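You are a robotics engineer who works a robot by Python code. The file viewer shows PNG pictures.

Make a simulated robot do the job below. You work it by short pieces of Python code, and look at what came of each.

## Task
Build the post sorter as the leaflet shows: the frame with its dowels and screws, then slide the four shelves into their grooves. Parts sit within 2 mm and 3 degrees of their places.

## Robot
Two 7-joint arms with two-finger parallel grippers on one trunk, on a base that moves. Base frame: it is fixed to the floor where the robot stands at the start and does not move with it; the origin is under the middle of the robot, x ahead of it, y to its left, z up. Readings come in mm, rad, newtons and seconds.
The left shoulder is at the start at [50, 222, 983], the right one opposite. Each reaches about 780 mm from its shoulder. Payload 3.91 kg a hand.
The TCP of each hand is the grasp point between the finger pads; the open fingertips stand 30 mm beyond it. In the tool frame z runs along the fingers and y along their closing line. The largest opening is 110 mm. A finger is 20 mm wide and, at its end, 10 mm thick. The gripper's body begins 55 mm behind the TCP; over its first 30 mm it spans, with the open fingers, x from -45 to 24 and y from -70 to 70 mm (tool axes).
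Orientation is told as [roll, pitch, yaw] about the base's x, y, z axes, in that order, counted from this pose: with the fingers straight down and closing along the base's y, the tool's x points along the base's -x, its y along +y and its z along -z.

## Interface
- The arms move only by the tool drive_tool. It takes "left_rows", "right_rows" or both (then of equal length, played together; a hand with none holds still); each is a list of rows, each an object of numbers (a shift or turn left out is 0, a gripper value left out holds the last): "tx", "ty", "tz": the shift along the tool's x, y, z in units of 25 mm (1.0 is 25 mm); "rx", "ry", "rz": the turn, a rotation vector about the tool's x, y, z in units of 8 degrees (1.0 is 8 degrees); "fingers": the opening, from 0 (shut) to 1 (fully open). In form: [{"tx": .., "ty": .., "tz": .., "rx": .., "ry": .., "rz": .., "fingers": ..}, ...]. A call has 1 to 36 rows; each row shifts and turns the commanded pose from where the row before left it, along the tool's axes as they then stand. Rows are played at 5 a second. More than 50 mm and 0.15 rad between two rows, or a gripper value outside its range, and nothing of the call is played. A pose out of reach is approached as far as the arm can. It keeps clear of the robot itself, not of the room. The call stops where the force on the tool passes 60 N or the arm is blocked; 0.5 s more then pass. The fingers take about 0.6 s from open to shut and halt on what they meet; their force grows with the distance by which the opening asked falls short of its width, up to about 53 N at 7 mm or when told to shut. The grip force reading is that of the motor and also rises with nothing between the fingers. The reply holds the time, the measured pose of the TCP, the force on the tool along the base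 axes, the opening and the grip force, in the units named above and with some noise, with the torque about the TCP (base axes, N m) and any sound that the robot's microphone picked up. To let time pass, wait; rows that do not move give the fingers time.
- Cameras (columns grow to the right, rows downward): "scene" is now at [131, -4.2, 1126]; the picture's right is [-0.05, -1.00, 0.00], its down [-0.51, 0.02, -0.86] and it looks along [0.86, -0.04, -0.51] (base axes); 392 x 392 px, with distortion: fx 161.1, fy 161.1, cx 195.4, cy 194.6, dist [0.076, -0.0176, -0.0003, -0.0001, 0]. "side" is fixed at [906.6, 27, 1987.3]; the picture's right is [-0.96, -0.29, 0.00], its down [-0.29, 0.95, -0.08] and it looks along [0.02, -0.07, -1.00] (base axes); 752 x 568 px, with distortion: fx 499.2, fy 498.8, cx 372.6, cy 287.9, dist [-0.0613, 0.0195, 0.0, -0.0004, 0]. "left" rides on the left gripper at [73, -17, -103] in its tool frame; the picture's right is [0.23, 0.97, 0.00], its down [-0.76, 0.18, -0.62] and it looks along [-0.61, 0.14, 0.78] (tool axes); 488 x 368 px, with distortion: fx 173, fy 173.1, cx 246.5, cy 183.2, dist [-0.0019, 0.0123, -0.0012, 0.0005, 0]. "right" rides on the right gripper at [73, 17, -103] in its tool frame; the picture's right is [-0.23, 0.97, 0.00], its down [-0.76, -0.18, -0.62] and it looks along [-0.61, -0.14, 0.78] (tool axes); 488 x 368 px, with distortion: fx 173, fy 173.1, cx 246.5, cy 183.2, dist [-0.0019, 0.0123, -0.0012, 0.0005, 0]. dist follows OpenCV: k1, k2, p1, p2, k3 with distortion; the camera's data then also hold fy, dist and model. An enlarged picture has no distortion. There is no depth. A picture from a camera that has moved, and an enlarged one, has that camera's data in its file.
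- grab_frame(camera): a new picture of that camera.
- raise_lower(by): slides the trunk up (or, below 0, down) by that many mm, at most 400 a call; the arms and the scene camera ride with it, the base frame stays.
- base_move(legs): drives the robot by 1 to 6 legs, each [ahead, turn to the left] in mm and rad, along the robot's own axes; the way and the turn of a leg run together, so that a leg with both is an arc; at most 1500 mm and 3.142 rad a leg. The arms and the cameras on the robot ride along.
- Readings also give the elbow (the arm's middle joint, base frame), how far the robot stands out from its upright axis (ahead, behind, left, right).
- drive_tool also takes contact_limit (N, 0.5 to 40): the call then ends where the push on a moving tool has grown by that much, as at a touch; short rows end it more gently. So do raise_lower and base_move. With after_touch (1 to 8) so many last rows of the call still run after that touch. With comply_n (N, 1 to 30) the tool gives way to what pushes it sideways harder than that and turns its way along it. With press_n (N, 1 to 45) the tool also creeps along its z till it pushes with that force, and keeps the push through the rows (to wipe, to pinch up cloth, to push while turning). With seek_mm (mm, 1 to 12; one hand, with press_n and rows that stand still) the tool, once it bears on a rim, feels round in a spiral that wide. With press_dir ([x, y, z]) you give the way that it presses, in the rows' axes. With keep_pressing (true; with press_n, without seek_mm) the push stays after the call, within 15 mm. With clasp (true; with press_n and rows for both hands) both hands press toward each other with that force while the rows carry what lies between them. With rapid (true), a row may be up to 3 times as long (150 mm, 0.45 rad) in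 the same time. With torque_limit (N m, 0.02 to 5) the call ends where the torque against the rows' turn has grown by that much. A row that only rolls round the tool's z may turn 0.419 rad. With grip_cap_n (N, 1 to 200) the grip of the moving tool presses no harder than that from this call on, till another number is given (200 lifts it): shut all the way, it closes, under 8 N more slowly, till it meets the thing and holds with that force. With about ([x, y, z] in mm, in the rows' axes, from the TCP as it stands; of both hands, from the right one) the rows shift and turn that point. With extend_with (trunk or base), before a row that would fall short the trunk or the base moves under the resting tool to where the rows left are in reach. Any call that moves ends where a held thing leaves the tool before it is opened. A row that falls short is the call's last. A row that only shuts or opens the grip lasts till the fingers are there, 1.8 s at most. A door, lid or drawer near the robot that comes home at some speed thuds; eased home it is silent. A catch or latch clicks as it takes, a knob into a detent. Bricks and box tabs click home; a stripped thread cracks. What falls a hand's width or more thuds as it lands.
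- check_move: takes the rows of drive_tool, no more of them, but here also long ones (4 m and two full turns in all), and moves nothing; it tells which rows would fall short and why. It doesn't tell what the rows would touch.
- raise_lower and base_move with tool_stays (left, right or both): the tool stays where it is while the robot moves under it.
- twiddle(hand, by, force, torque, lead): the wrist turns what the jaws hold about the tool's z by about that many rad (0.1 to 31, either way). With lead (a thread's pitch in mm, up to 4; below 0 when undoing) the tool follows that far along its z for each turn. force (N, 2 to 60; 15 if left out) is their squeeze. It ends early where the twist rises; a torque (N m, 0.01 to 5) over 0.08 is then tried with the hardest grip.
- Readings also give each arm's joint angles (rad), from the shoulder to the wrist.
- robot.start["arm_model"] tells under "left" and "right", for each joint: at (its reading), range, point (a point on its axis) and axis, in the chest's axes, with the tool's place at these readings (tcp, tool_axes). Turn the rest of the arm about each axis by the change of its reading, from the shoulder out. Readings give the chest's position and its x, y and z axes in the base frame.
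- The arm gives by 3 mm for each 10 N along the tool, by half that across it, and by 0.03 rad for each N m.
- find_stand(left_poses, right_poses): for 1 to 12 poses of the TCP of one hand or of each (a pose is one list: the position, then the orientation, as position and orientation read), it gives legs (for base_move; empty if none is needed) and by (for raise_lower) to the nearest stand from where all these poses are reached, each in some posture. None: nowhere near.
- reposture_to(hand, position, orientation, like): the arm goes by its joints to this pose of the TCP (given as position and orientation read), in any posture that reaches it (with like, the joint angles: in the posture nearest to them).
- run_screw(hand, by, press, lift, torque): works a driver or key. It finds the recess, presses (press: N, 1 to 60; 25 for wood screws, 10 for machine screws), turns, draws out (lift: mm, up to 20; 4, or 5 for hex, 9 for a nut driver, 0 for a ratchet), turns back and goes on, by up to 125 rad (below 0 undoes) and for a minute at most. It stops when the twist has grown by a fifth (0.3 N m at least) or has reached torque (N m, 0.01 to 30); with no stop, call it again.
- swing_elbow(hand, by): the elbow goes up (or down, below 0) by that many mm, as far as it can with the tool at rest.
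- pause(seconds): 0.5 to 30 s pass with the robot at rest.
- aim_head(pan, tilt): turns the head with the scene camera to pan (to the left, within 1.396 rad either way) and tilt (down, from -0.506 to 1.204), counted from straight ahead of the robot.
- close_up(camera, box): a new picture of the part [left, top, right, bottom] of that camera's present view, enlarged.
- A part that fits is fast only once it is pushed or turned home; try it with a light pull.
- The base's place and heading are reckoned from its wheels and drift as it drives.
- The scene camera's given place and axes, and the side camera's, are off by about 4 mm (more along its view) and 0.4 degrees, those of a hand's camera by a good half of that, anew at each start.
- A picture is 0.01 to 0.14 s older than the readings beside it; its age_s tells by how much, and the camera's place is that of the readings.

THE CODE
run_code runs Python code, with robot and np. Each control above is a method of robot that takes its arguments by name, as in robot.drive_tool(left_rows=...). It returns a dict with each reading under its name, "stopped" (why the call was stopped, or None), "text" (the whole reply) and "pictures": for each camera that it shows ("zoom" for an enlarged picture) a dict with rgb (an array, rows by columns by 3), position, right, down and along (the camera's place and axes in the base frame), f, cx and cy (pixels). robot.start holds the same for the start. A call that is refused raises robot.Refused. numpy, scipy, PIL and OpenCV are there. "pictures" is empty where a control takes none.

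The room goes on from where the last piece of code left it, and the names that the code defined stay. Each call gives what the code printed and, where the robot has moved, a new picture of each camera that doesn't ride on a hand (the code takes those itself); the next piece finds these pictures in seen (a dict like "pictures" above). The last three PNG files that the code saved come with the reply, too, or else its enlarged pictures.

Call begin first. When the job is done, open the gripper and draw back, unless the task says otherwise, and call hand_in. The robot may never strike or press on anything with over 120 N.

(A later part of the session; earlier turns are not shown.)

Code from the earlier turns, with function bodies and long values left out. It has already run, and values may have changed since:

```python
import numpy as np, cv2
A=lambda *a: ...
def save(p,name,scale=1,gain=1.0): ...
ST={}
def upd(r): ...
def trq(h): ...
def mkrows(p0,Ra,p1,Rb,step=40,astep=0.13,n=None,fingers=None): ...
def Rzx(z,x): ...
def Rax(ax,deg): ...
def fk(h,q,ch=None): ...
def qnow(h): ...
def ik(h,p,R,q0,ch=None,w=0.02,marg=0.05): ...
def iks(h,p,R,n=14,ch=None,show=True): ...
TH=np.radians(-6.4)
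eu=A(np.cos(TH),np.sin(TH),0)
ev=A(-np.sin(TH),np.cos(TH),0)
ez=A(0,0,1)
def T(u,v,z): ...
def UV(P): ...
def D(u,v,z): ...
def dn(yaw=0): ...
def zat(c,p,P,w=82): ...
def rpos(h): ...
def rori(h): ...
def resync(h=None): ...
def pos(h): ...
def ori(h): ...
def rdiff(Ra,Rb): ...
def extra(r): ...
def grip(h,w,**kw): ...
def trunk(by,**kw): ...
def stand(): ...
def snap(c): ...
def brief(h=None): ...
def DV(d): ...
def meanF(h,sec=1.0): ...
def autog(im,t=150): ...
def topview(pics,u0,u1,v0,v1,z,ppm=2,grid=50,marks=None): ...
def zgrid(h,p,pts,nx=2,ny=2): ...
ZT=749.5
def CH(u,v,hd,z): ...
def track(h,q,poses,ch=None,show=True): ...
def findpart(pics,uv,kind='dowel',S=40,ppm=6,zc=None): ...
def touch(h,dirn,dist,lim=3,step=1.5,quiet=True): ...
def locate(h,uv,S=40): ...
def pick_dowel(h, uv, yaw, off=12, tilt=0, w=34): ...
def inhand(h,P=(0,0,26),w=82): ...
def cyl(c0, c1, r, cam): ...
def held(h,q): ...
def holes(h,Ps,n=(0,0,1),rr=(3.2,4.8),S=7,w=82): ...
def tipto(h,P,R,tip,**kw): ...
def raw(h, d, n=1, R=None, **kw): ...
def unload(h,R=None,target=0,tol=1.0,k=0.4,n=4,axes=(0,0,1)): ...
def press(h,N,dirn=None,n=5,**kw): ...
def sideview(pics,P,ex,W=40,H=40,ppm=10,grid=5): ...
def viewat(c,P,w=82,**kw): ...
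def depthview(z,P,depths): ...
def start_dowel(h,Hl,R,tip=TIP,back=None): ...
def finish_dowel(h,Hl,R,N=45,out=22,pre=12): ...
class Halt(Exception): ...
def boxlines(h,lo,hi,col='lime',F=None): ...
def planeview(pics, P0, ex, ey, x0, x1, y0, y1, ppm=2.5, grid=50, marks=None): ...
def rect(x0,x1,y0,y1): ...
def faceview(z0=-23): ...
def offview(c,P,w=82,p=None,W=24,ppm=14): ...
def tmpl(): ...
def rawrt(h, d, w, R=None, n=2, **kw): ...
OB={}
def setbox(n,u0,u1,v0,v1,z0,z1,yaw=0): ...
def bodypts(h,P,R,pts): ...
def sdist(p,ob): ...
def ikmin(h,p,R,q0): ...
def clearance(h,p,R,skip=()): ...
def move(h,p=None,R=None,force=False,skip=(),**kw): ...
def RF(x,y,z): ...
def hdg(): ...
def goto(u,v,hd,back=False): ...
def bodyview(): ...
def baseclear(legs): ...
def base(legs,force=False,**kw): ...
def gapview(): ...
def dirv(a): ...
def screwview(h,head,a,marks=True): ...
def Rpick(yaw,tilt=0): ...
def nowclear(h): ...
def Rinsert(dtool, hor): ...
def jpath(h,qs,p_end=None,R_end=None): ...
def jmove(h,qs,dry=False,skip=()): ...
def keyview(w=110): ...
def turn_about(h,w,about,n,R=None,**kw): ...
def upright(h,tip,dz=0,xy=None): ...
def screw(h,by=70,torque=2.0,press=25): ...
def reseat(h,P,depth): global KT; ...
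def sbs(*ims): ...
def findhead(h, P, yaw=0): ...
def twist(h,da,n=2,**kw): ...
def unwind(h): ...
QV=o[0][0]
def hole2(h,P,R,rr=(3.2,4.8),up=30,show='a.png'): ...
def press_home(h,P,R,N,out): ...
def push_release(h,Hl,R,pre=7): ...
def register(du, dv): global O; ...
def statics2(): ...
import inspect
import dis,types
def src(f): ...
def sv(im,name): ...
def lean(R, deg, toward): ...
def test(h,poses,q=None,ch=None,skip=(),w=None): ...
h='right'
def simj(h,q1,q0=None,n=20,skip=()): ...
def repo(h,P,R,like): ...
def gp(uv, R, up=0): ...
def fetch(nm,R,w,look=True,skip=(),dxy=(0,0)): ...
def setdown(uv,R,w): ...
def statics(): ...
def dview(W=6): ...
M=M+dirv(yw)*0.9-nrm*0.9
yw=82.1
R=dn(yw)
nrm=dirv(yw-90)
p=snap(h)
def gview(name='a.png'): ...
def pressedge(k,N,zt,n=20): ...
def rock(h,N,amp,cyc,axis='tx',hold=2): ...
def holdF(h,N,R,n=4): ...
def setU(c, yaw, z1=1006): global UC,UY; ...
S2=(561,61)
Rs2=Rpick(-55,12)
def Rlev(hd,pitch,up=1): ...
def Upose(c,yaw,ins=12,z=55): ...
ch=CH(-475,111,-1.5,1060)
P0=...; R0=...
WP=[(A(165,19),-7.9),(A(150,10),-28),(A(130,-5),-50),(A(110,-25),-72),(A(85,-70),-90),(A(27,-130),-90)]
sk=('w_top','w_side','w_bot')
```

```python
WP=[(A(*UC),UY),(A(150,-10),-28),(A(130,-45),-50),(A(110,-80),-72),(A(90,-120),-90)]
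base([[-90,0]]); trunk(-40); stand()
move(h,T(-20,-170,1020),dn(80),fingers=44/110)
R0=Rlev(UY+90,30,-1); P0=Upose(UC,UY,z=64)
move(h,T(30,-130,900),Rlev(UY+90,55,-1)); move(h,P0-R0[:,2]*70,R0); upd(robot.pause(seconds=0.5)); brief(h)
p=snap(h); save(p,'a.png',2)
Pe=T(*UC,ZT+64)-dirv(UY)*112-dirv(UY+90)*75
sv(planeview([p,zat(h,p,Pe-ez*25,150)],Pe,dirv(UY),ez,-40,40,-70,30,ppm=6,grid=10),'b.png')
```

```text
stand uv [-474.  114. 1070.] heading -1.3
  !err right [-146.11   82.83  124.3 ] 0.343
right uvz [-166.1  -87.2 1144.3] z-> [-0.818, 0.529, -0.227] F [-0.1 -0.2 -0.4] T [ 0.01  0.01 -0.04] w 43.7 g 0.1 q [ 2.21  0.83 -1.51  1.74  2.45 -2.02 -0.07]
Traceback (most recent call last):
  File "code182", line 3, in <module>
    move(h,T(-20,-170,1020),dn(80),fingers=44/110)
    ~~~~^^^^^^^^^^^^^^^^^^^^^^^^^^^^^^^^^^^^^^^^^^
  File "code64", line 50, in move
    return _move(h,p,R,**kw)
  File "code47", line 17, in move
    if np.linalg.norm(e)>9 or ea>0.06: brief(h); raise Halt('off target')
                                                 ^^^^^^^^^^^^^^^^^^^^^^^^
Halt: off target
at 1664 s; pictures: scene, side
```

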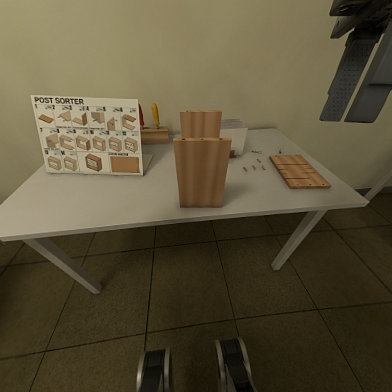

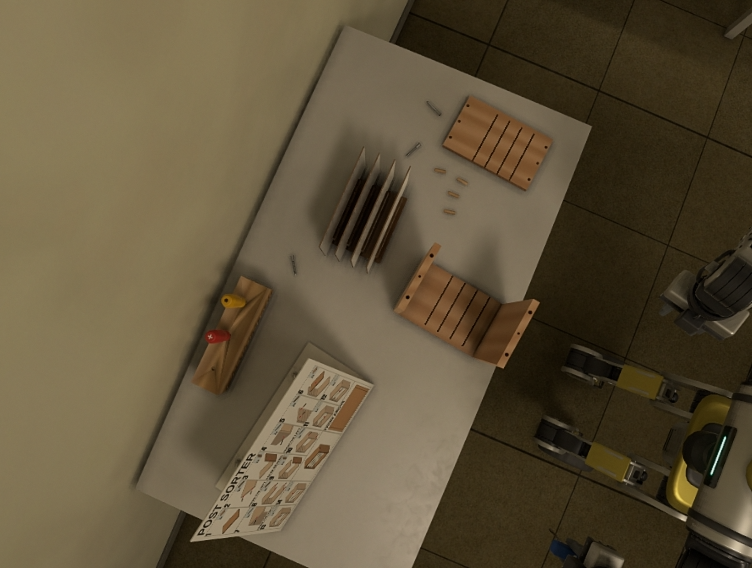

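```python
import dis,builtins
def gl(f):
    out=set()
    def rec(c):
        for i in dis.get_instructions(c):
            if i.opname=='LOAD_GLOBAL': out.add(i.argval)
        for k in c.co_consts:
            if isinstance(k,types.CodeType): rec(k)
    rec(f.__code__); return out
use={}
for n,f in list(globals().items()):
    if inspect.isfunction(f) and f.__globals__ is globals():
        for g in gl(f):
            v=globals().get(g)
            if not hasattr(builtins,g) and not callable(v) and not inspect.ismodule(v): use.setdefault(g,[]).append(n)
for g,v in use.items(): print(g,v[:7])
print(ST['right_orientation'],ST['left_orientation'])
```

```text
R0 ['o2R', 'R2o', 'down']
ST ['upd', 'frc', 'trq', 'brief', 'chest', 'qnow', 'rpos']
EST ['pos', 'ori', 'resync', 'blend']
robot ['drive', 'chk', 'grip', 'snap', 'zoom', 'repose', 'calshot']
sd ['show']
AM ['fk', 'ik', 'iks', 'track', 'ikmin', 'test']
ev ['T', 'UV', 'D', 'findhole', 'DV', 'topview', 'findpart']
ez ['T', 'UV', 'D', 'DV', 'CH', 'pick_dowel', 'sideview']
eu ['T', 'UV', 'D', 'findhole', 'DV', 'topview', 'findpart']
O ['T', 'UV', 'register']
TH ['dn', 'stand', 'CH', 'setbox', 'hdg', 'setU']
CAM ['visible', 'campose', 'res2', 'fixcam', 'bodypts']
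OBS ['calshot', 'res', 'res2']
H ['calshot']
CAL ['intool', 'fixcam']
FZ ['res2']
FO ['res2']
ZT ['findpart', 'locate', 'pick_dowel', 'screwview', 'gp', 'fetch', 'setdown']
SIDE ['finish_dowel', 'press_home']
TIP ['finish_dowel', 'push_release']
pl ['tmpl']
HA ['tmpl']
OB ['setbox', 'clearance', 'baseclear', 'nowclear', 'jmove', 'hole2', 'press_home']
HELD ['baseclear', 'jmove', 'reseat', 'push_release', 'simj']
KT ['screw', 'reseat', 'findhead']
DW ['fetch']
yw ['dview', 'gview', 'pressedge']
nrm ['dview', 'gview']
M ['dview', 'gview']
h ['dview', 'pressedge']
Mt ['pressedge']
FT ['pressedge']
R ['pressedge']
[0.298, -0.023, 1.112] [0.006, 0.003, -0.145]
at 1664 s; pictures: none, as the robot has not moved
```

```python
R0=np.diag([-1.,1.,-1.]); resync()
_CONST={k:np.array(globals()[k],float).copy() for k in('R0','eu','ev','ez','TH','ZT','TIP','SIDE')}
_IDS={k:id(globals()[k]) for k in('ST','EST','AM','CAM','CAL','OB','HELD','robot','T','D','A','UV','DV','RF','CH')}
def guard():
    for k,v in _CONST.items():
        if np.shape(globals()[k])!=v.shape or not np.allclose(globals()[k],v): raise Halt('constant %s overwritten'%k)
    for k,v in _IDS.items():
        if id(globals()[k])!=v: raise Halt('name %s overwritten'%k)
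    for k in('left','right'):
        P_,Q_,_=fk(k,qnow(k))
        if np.linalg.norm(P_-pos(k))>25 or np.linalg.norm(rdiff(Q_,ori(k)))>0.15: raise Halt('pose estimate of %s off'%k)
_mv=move
def move(*a,**k): guard(); return _mv(*a,**k)
_raw=raw
def raw(*a,**k): guard(); return _raw(*a,**k)
guard(); brief()
for k in('left','right'):
    P_,Q_,_=fk(k,qnow(k)); print(k,P_-rpos(k),rdiff(Q_,rori(k)))
```

```text
left uvz [-165.8  376.7 1078.5] z-> [-0.003, 0.006, -1.0] F [-0.3 -0.3 -1. ] T [-0.01 -0.    0.02] w 21.5 g 48.7 q [ 2.42  1.17 -1.77  2.1   2.16 -1.9   0.99]
right uvz [-166.1  -87.2 1144.3] z-> [-0.269, 0.121, -0.956] F [-0.1 -0.2 -0.4] T [ 0.01  0.01 -0.04] w 43.7 g 0.1 q [ 2.21  0.83 -1.51  1.74  2.45 -2.02 -0.07]
left [-1.15  1.27  1.22] [ 0.  0. -0.]
right [-0.63  0.29  0.05] [-0.  0. -0.]
at 1664 s; pictures: none, as the robot has not moved
```

```python
move(h,T(-20,-170,1020),dn(80),fingers=44/110)
Ra_=Rlev(UY+90,30,-1); Pa_=Upose(UC,UY,z=64)
move(h,T(30,-140,900),Rlev(UY+90,55,-1)); move(h,Pa_-Ra_[:,2]*70,Ra_); upd(robot.pause(seconds=0.5)); brief(h)
p=snap(h); save(p,'a.png',2)
Pe=T(*UC,ZT+64)-dirv(UY)*112-dirv(UY+90)*75
sv(planeview([p,zat(h,p,Pe-ez*25,150)],Pe,-dirv(UY),ez,-40,40,-70,30,ppm=6,grid=10),'b.png')
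```

```text
right uvz [ 36.6 -85.8 846.8] z-> [0.122, 0.856, -0.502] F [-0.4 -0.3 -0.8] T [ 0.01 -0.04  0.02] w 43.7 g 0.1 q [ 1.28  0.93 -1.53  1.36  2.53 -0.98 -1.49]
at 1669 s; pictures: scene, side, a.png, b.png
```

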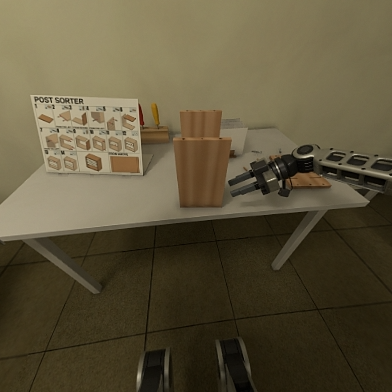

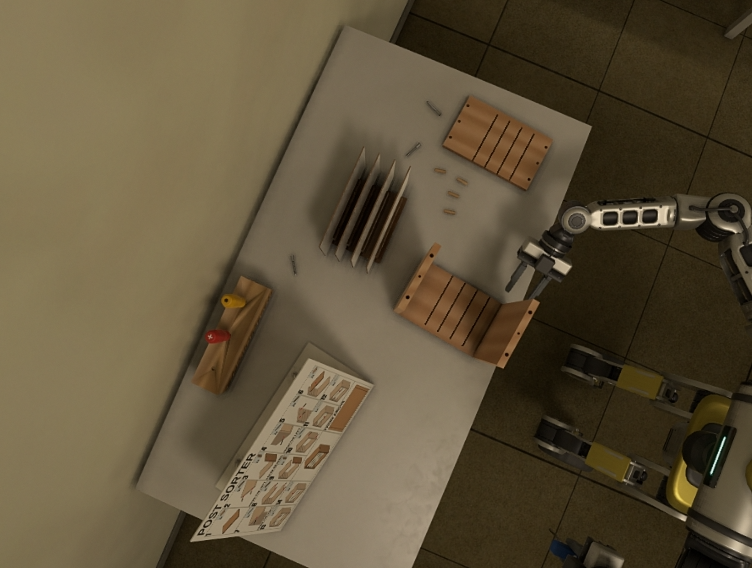

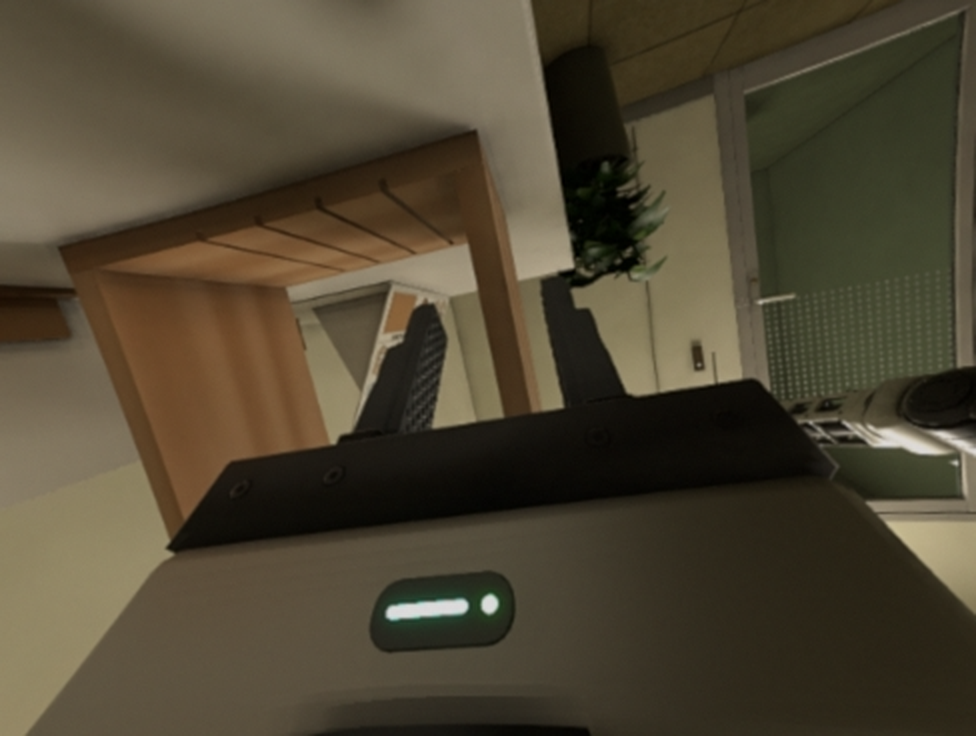

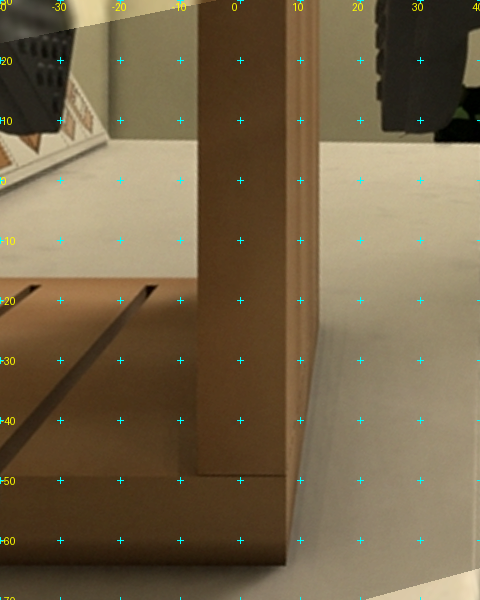

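```python
ZS=ZT+15
move(h,Pa_,Ra_,contact_limit=3,step=10,skip=sk); grip(h,0,grip_cap_n=15); print(meanF(h,0.5),ST[h+'_grip_width']); grip(h,0,grip_cap_n=200); print(meanF(h,0.5),trq(h)); 
for c,y in WP[1:3]:
    move(h,Upose(c,y,z=64),Rlev(y+90,30,-1),step=8,astep=0.04,skip=sk); print(meanF(h,0.5).round(1),DV(trq(h)).round(2),qnow(h),UV(rpos(h)).round(1)); setU(c,y,1005)
save(snap(h),'a.png',2)
```

```text
[-0.13  0.05 -0.09] 15.1
[0.11 0.13 0.16] [0.02 0.01 0.01]
[-0.4 -0.1 -1.4] [ 0.03  0.02 -0.03] [ 1.29  0.94 -1.73  1.74  2.2  -0.29 -0.98] [ 21.8 -11.9 814. ]
[ 0.1  1.3 -1.9] [0.09 0.17 0.18] [ 1.87  0.64 -2.56  2.    2.62  0.52 -0.8 ] [ 10.   -0.3 815.4]
at 1683 s; pictures: scene, side, a.png
```

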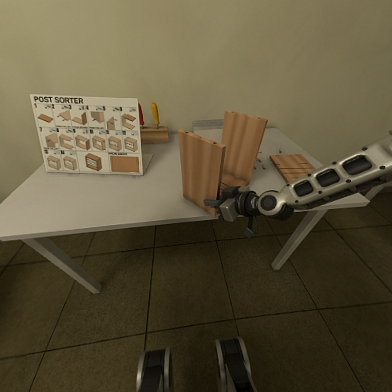

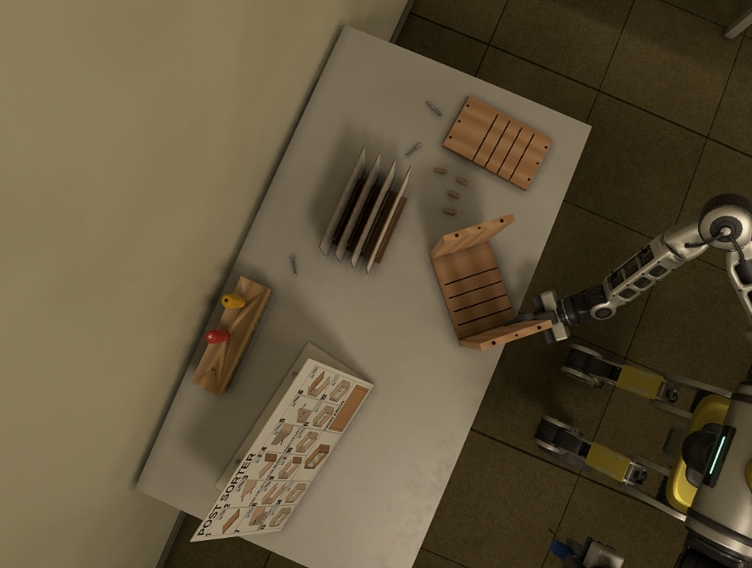

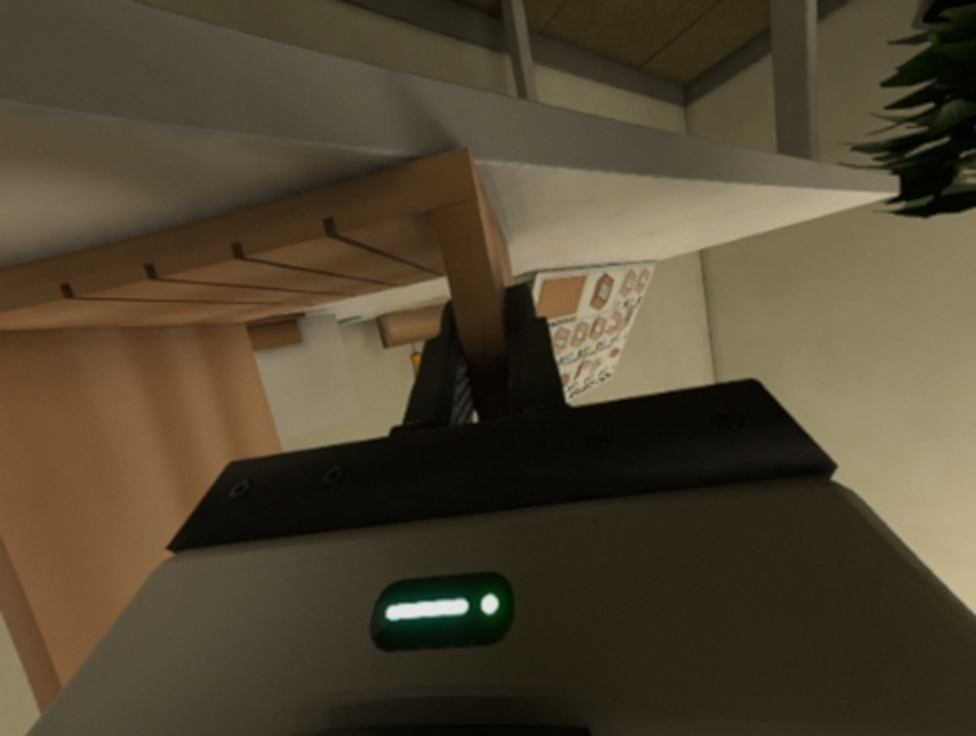

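```python
rest=[(Upose(c,y,z=64),Rlev(y+90,30,-1)) for c,y in WP[3:]+[(A(27,-130),-90)]]
test(h,rest,skip=sk)
rows=[];p_,r_=pos(h),ori(h)
for a,b in rest: rows+=mkrows(p_,r_,a,b); p_,r_=a,b
print(robot.check_move(right_rows=rows)['text']); print(UV(fk(h,qnow(h))[2][3]))
```

```text
[ 15.   7. 814.] q [ 1.75  0.57 -2.52  2.04  2.81  0.94 -0.81] err 20.5 marg 0.05 sw 341 elb [-178. -268. 1093.] {}
[ 27.  -8. 814.] q [ 0.09 -0.11 -0.31  2.02  2.81  1.11 -2.9 ] err 0.0 marg 0.05 sw 346 elb [-384.  -73.  772.] {}
[-36. -18. 814.] q [ 0.05  0.28 -0.57  2.24  2.81  1.26 -2.51] err 0.0 marg 0.05 sw 292 elb [-399. -181.  777.] {}
right hand would fall short: row 2, 3, 4, 5, 6 (row 2: joint 3, 5 at its end (1 is at the shoulder); short by 2.0 mm and 0.07 rad; another posture of the arm reaches the last pose; with extend_with the robot looks for a place from which the rows are in reach)
[-195.04 -284.76 1121.77]
at 1683 s; pictures: scene, side
```

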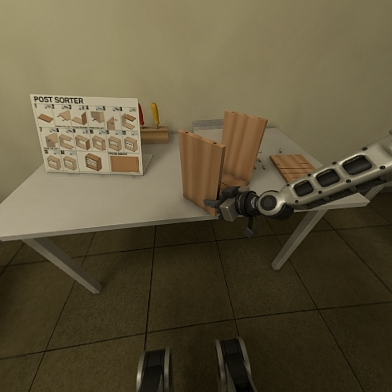

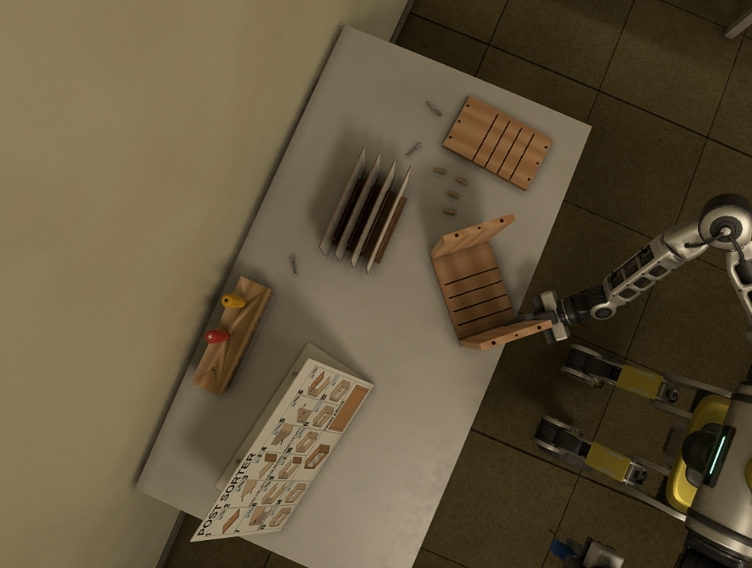

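```python
grip(h,44); Ra_=Rlev(UY+90,30,-1); Pa_=Upose(UC,UY,z=64)
move(h,Pa_-Ra_[:,2]*75,Ra_,skip=sk); base([[-80,0]]); stand()
Pt=pos(h)+D(0,-30,20); Rt=Rlev(35,20,-1)
q1,e,ea,pts=ik(h,Pt,Rt,A(0.4,0.55,-0.67,2.1,0.4,-0.9,0.3)); print(q1,e,UV(pts[3])); w=simj(h,q1)
```

```text
stand uv [-554.  115. 1063.] heading -1.5
[ 0.14  1.09 -0.47  2.28  0.61 -0.48  0.43] 0.008088120333323824 [-478.42 -368.47  920.49]
box [-193.  -70.  851.] [-121.   86.  911.] {}
at 1686 s; pictures: scene, side
```

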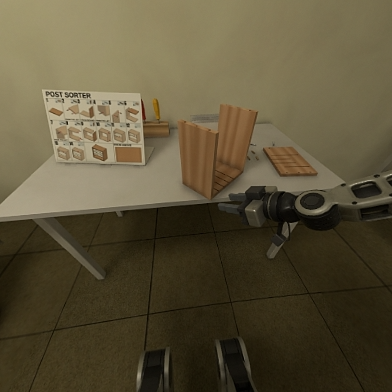

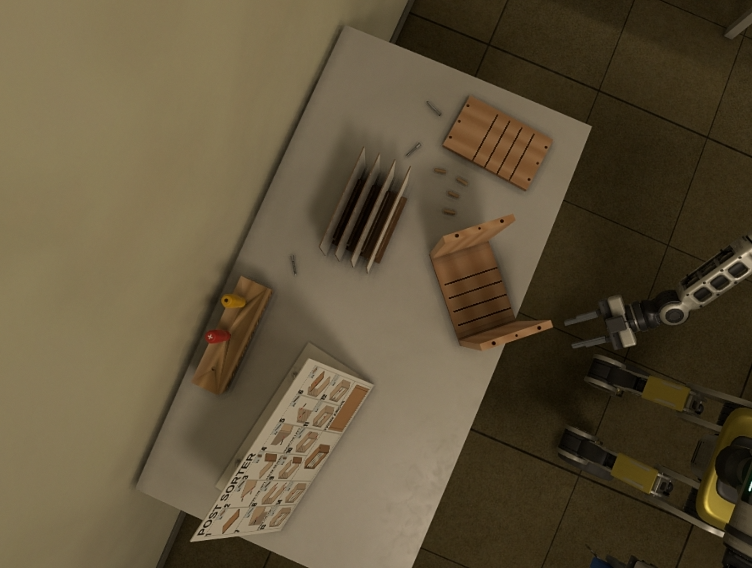

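```python
repo(h,Pt,Rt,q1)
move(h,Pa_-Ra_[:,2]*70,Ra_); upd(robot.pause(seconds=0.5)); brief(h)
def edgeview():
    p=snap(h); Pe=T(*UC,ZT+64)-dirv(UY)*112.5-dirv(UY+90)*75
    sv(planeview([p,zat(h,p,Pe-ez*25,150)],Pe,-dirv(UY),ez,-240,40,-80,30,ppm=4,grid=10),'b.png')
edgeview()
test(h,[(Pa_,Ra_)]+rest,skip=sk)
```

```text
None [] [ 0.15  1.09 -0.48  2.27  0.61 -0.47  0.43]
right uvz [-34.7 -38.8 847.4] z-> [0.664, 0.555, -0.501] F [ 0.2 -0.2  0.1] T [ 0.   -0.01 -0.02] w 43.7 g 0.0 q [ 0.65  0.86 -0.81  1.91  0.97 -0.68  0.09]
[ 10.   0. 814.] q [ 0.71  0.65 -0.88  1.67  0.91 -0.65  0.02] err 0.0 marg 0.85 sw 423 elb [-344. -281.  885.] {}
[ 15.   7. 814.] q [ 0.63  0.49 -0.83  1.75  0.23 -0.91  0.64] err 0.0 marg 0.76 sw 406 elb [-345. -240.  853.] {}
[ 27.  -8. 814.] q [ 0.67  0.41 -0.89  1.7  -0.05 -1.14  0.96] err 0.0 marg 0.81 sw 416 elb [-329. -217.  852.] {}
[-36. -18. 814.] q [ 0.5   0.48 -0.84  1.97 -0.12 -1.25  0.95] err 0.0 marg 0.55 sw 358 elb [-372. -237.  832.] {}
at 1692 s; pictures: scene, side, b.png
```

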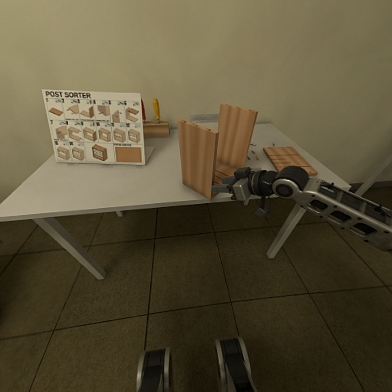

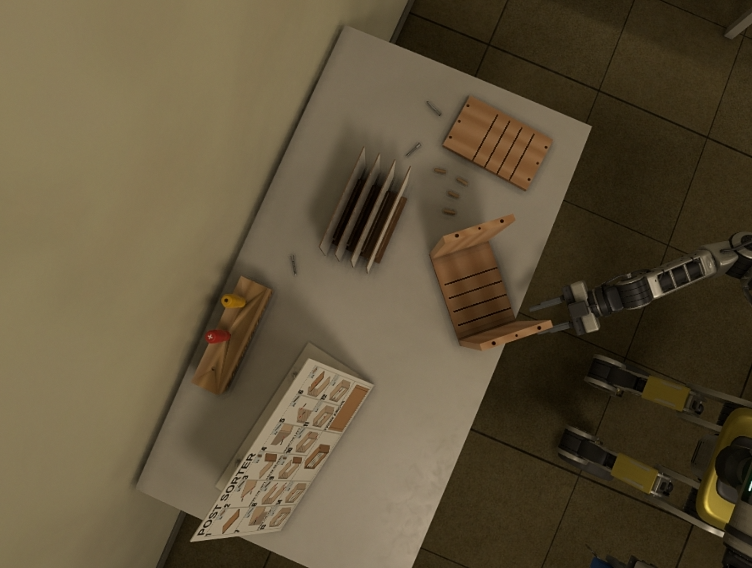

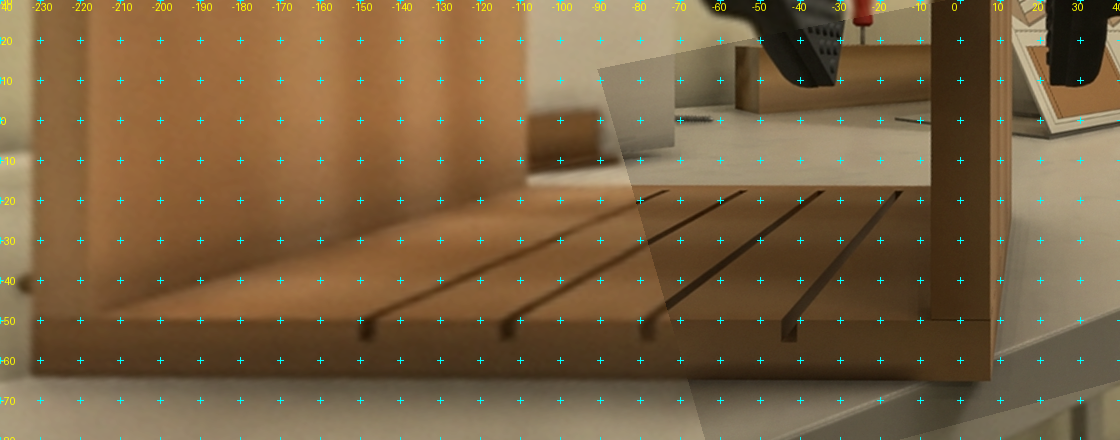

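```python
move(h,Pa_,Ra_,contact_limit=3,step=10,skip=sk); grip(h,0,grip_cap_n=15); grip(h,0,grip_cap_n=200); print(meanF(h,0.5),trq(h))
for c,y in [(A(110,-80),-72),(A(70,-120),-90)]:
    move(h,Upose(c,y,z=64),Rlev(y+90,30,-1),step=8,astep=0.04,skip=sk); print(meanF(h,0.5).round(1),DV(trq(h)).round(2),qnow(h),UV(rpos(h)).round(1)); setU(c,y,1005)
p=snap(h); save(p,'a.png',2)
sc=snap('scene'); zs=zgrid('scene',sc,[T(-30,-280,750),T(-30,40,750),T(160,-280,750),T(160,40,750)],1,1)
sv(topview([sc]+zs,-60,170,-300,60,ZT,3.5,20),'b.png')
sv(topview([p],-60,100,-300,100,ZT,3,20),'c.png')
```

```text
[ 0.98 -0.64 -0.11] [ 0.02 -0.03  0.32]
[-1.3  0.3  2.6] [ 0.22 -0.01  0.07] [ 0.56  0.43 -0.72  1.75  0.23 -0.92  0.53] [ 15.1   7.  814. ]
[0.6 1.9 3.6] [0.13 0.56 0.18] [ 0.48  0.29 -0.68  1.78 -0.14 -1.15  0.75] [  7.4  -6.9 815. ]
at 1704 s; pictures: scene, side, a.png, b.png, c.png
```

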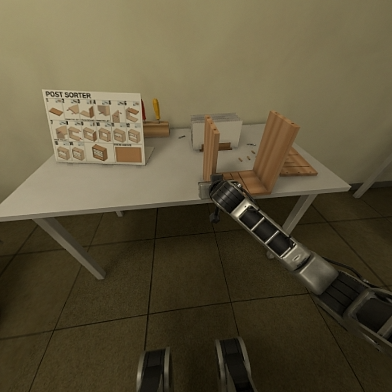

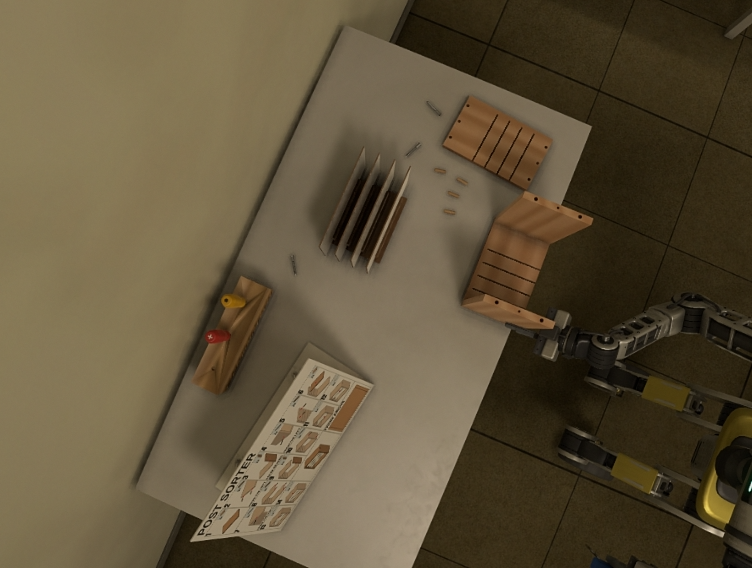

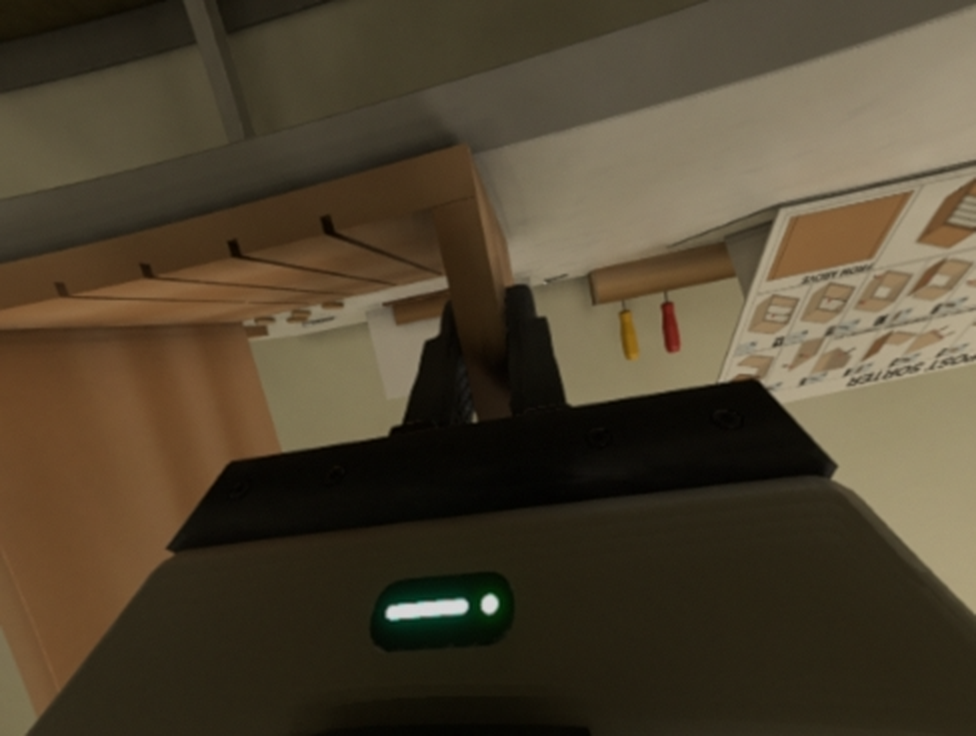

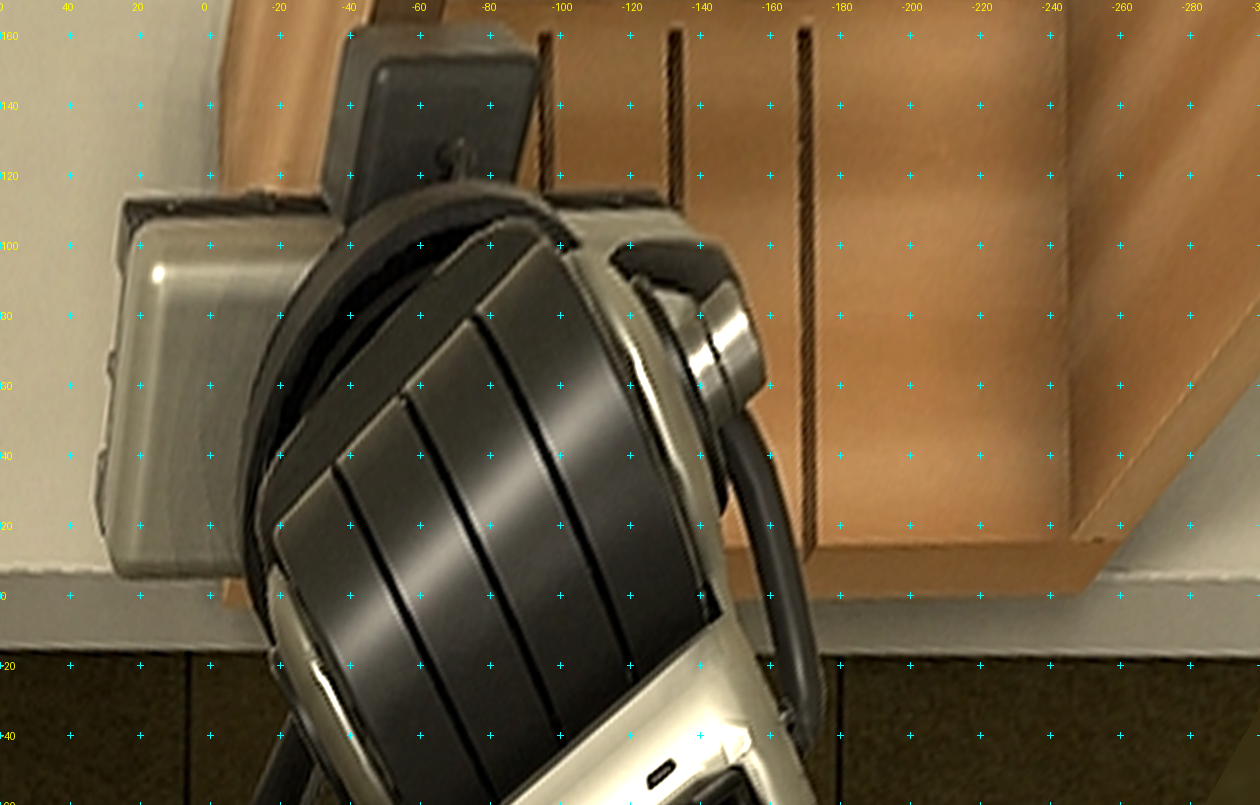

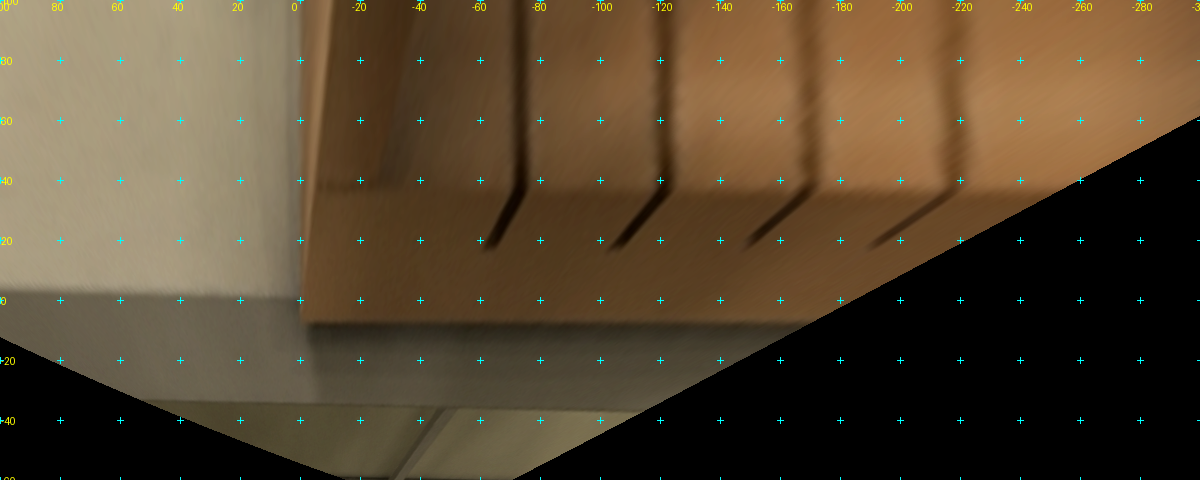

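```python
c,y=A(26,-120),-90.5
move(h,Upose(c,y,z=64.5),Rlev(y+90,30,-1),step=6,astep=0.04,skip=sk); setU(c,y,1005)
print(unload(h,k=0.3,tol=1.0,axes=(1,1,1)),DV(trq(h)))
grip(h,20,grip_cap_n=200); upd(robot.pause(seconds=0.5)); grip(h,44); resync(h)
Ra_=Rlev(UY+90,30,-1); Pa_=Upose(UC,UY,z=64)
move(h,Pa_-Ra_[:,2]*70,Ra_,skip=sk,step=15); brief(h)
sc=snap('scene'); zs=zgrid('scene',sc,[T(-60,-280,750),T(-60,40,750),T(120,-280,750),T(120,40,750)],1,1)
sv(topview([sc]+zs,-80,130,-300,60,ZT,3.5,20),'b.png'); edgeview2=None
ch=CH(-554,115,-1.5,1000)
for sx in(1,-1):
    Ri=Rzx(eu,ev*sx); print('cam side',sx); iks(h,T(-38,-120,757),Ri,ch=ch,n=12)
```

```text
[-0.51  0.99  0.46] [0.03 0.25 0.05]
right uvz [-97.5  -7.6 848.1] z-> [0.866, -0.006, -0.5] F [0.6 0.4 0.3] T [-0.02 -0.   -0.03] w 43.9 g 0.1 q [ 0.3   0.36 -0.7   2.23 -0.23 -1.43  0.76]
cam side 1
q [ 0.38  0.85 -0.96  1.9   2.24  0.85  0.18] margin 0.61 elbow [  85. -355.  810.]
q [-0.06  0.19 -0.13  1.9  -0.42 -0.29  2.16] margin 0.59 elbow [  20. -186.  707.]
q [-0.07  0.07 -0.04  1.9  -0.08 -0.26  1.71] margin 0.47 elbow [  22. -153.  702.]
q [ 0.95  0.94 -1.68  1.9  -0.8  -1.14 -2.67] margin 0.33 elbow [ 147. -380.  886.]
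q [-0.06 -0.13  0.11  1.9  -2.64  0.31 -2.18] margin 0.22 elbow [ 32. -96. 704.]
cam side -1
q [ 0.06  0.56 -0.47  1.9  -0.87 -0.55 -0.2 ] margin 0.61 elbow [  38. -286.  745.]
q [ 0.39  0.85 -0.97  1.9  -0.9  -0.86  0.18] margin 0.61 elbow [  85. -355.  811.]
q [-0.05  0.25 -0.17  1.9  -0.54 -0.32 -0.82] margin 0.61 elbow [  21. -201.  710.]
q [-0.07  0.12 -0.07  1.9  -0.21 -0.27 -1.26] margin 0.52 elbow [  21. -165.  704.]
q [-0.04  0.32 -0.23  1.9   2.48  0.36  2.51] margin 0.38 elbow [  22. -221.  715.]
q [-0.05 -0.2   0.17  1.9  -2.51  0.35  0.78] margin 0.20 elbow [ 37. -77. 707.]
at 1715 s; pictures: scene, side, b.png
```

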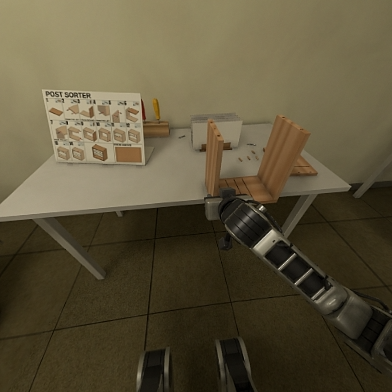

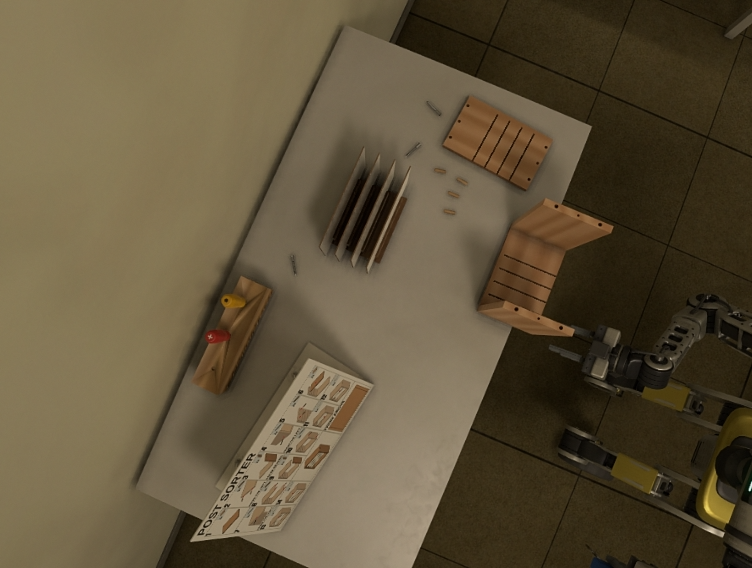

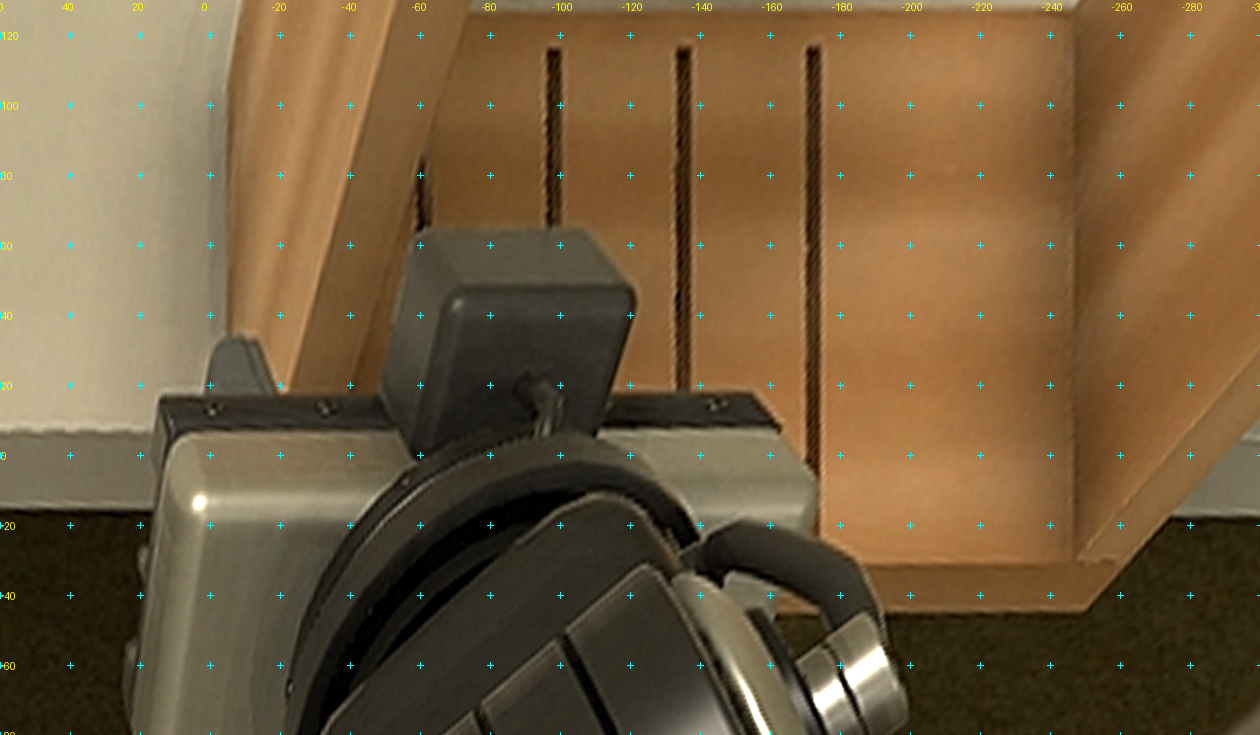

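```python
def Rfl(hd,pitch,roll):
    # roll 0: camera down; +90: camera on the right; -90: camera on the left
    Rb=Rlev(hd,pitch,-1); return Rax(Rb[:,2],-roll)@Rb
print(DV(Rfl(0,0,90)[:,0]))
def chkpath(h,poses):
    rows=[];p_,r_=pos(h),ori(h)
    for a,b in poses: rows+=mkrows(p_,r_,a,b,step=150,astep=0.5); p_,r_=a,b
    t=robot.check_move(**{h+'_rows':rows[:36]})['text']; print(len(rows),t[:400]); return 'every row is in reach' in t
def flippath(s,v=-120):
    return [(T(-110,-100,810),Rfl(0,10,s*45)),(T(-100,v,757),Rfl(0,0,s*90)),(T(-38,v,757),Rfl(0,0,s*90)),(T(-20,v,900),Rfl(0,10,s*90)),(T(0,v,1060),Rfl(0,50,s*90)),(T(0,v,1060),Rfl(0,50,0)),(T(0,v,1060),Rfl(0,50,-s*90)),(T(30,v,1030),Rfl(0,0,-s*90)),(T(30,v,997),Rfl(0,0,-s*90))]
for s in(1,-1):
    print(s); test(h,flippath(s),skip=sk); chkpath(h,flippath(s))
```

```text
[ 0. -1.  0.]
1
[-110. -100.  810.] q [-0.02  0.75 -0.63  2.18 -0.69 -0.85  0.52] err 0.0 marg 0.27 sw 306 elb [-503. -302.  837.] {}
[-100. -120.  757.] q [ 0.06  0.79 -0.83  1.88 -1.24 -0.83  0.34] err 0.0 marg 0.42 sw 377 elb [-489. -310.  844.] {}
[ -38. -120.  757.] q [ 0.22  0.69 -0.82  1.7  -1.18 -0.72  0.32] err 0.0 marg 0.81 sw 417 elb [-450. -288.  833.] {}
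[ -20. -120.  900.] q [ 0.49  0.85 -0.75  2.08 -0.23 -0.93 -0.39] err 0.0 marg 0.43 sw 330 elb [-405. -325.  887.] {}
[   0. -120. 1060.] q [ 1.77  0.83 -1.36  1.72  1.23 -1.44 -0.72] err 0.0 marg 0.45 sw 413 elb [-306. -321. 1109.] {}
[   0. -120. 1060.] q [ 1.87  0.84 -1.5   1.71  1.28 -1.37  0.87] err 0.0 marg 0.63 sw 414 elb [-312. -322. 1127.] {}
[   0. -120. 1060.] q [ 1.8   0.84 -1.4   1.71  1.24 -1.42  2.42] err 0.0 marg 0.58 sw 414 elb [-308. -322. 1114.] {}
[  30. -120. 1030.] q [ 0.55  0.36 -0.25  1.99 -0.01 -0.92  2.01] err 0.0 marg 0.51 sw 352 elb [-350. -213.  834.] {}
[  30. -120.  997.] q [ 0.44  0.25 -0.17  1.97 -0.03 -0.82  1.89] err 0.0 marg 0.54 sw 357 elb [-371. -182.  810.] {}
19 every row is in reach
-1
[-110. -100.  810.] q [-0.22  0.39 -0.29  2.18 -0.51 -0.62  1.59] err 0.0 marg 0.26 sw 306 elb [-556. -216.  789.] {}
[-100. -120.  757.] q [-0.3   0.04 -0.01  1.88  0.13 -0.01  1.48] err 0.0 marg 0.42 sw 377 elb [-578. -119.  773.] {}
[ -38. -120.  757.] q [-0.09  0.03 -0.01  1.7   0.2  -0.04  1.4 ] err 0.0 marg 0.43 sw 416 elb [-517. -117.  765.] {}
[ -20. -120.  900.] q [ 0.16  0.24 -0.14  2.08 -0.04 -0.84  1.86] err 0.0 marg 0.43 sw 330 elb [-445. -177.  780.] {}
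[   0. -120. 1060.] q [ 1.46  0.73 -0.92  1.71  1.02 -1.67  2.31] err 0.0 marg 0.34 sw 414 elb [-283. -301. 1049.] {}
[   0. -120. 1060.] q [ 1.87  0.84 -1.5   1.71  1.29 -1.37  0.87] err 0.0 marg 0.54 sw 414 elb [-313. -323. 1128.] {}
[   0. -120. 1060.] q [ 1.87  0.84 -1.5   1.72  1.29 -1.37 -0.7 ] err 0.0 marg 0.64 sw 413 elb [-313. -323. 1128.] {}
[  30. -120. 1030.] q [ 1.08  0.92 -1.09  1.99 -0.1  -0.96 -0.23] err 0.0 marg 0.51 sw 352 elb [-341. -340.  981.] {}
[  30. -120.  997.] q [ 0.89  0.87 -0.95  1.97 -0.2  -0.92 -0.27] err 0.0 marg 0.54 sw 357 elb [-351. -330.  943.] {}
19 every row is in reach
at 1715 s; pictures: scene, side
```

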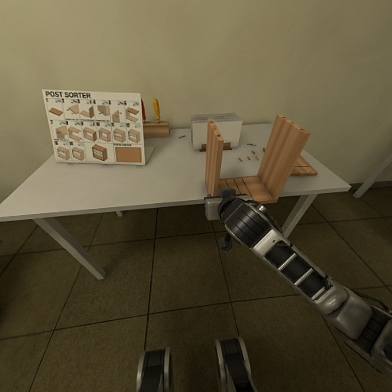

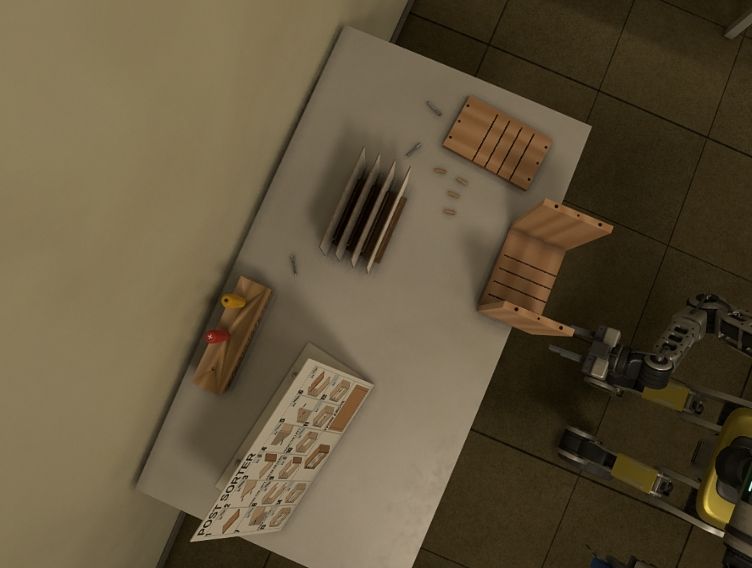

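```python
move(h,T(-118,-100,810),Rfl(0,10,45)); Ri=Rfl(UY+90,0,90)
move(h,T(-110,-120,757),Ri,fingers=40/110); upd(robot.pause(seconds=0.5)); brief(h)
p=snap(h); save(p,'a.png',2)
Pe=T(*UC,ZT+7.5)-dirv(UY+90)*75
zs=zgrid(h,p,[Pe+dirv(UY)*125+ez*30,Pe-dirv(UY)*125-ez*20,Pe+dirv(UY)*125-ez*20],1,2)
sv(planeview([p]+zs,Pe,dirv(UY),ez,-140,140,-30,40,ppm=4.5,grid=10),'b.png')
```

```text
right uvz [-109.6 -117.7  756.8] z-> [1.0, -0.007, 0.006] F [ 0.1 -0.5 -1.8] T [ 0.   -0.01 -0.01] w 39.8 g 0.0 q [ 0.14  0.85 -0.98  1.89 -1.22 -0.94  0.4 ]
at 1719 s; pictures: scene, side, a.png, b.png
```

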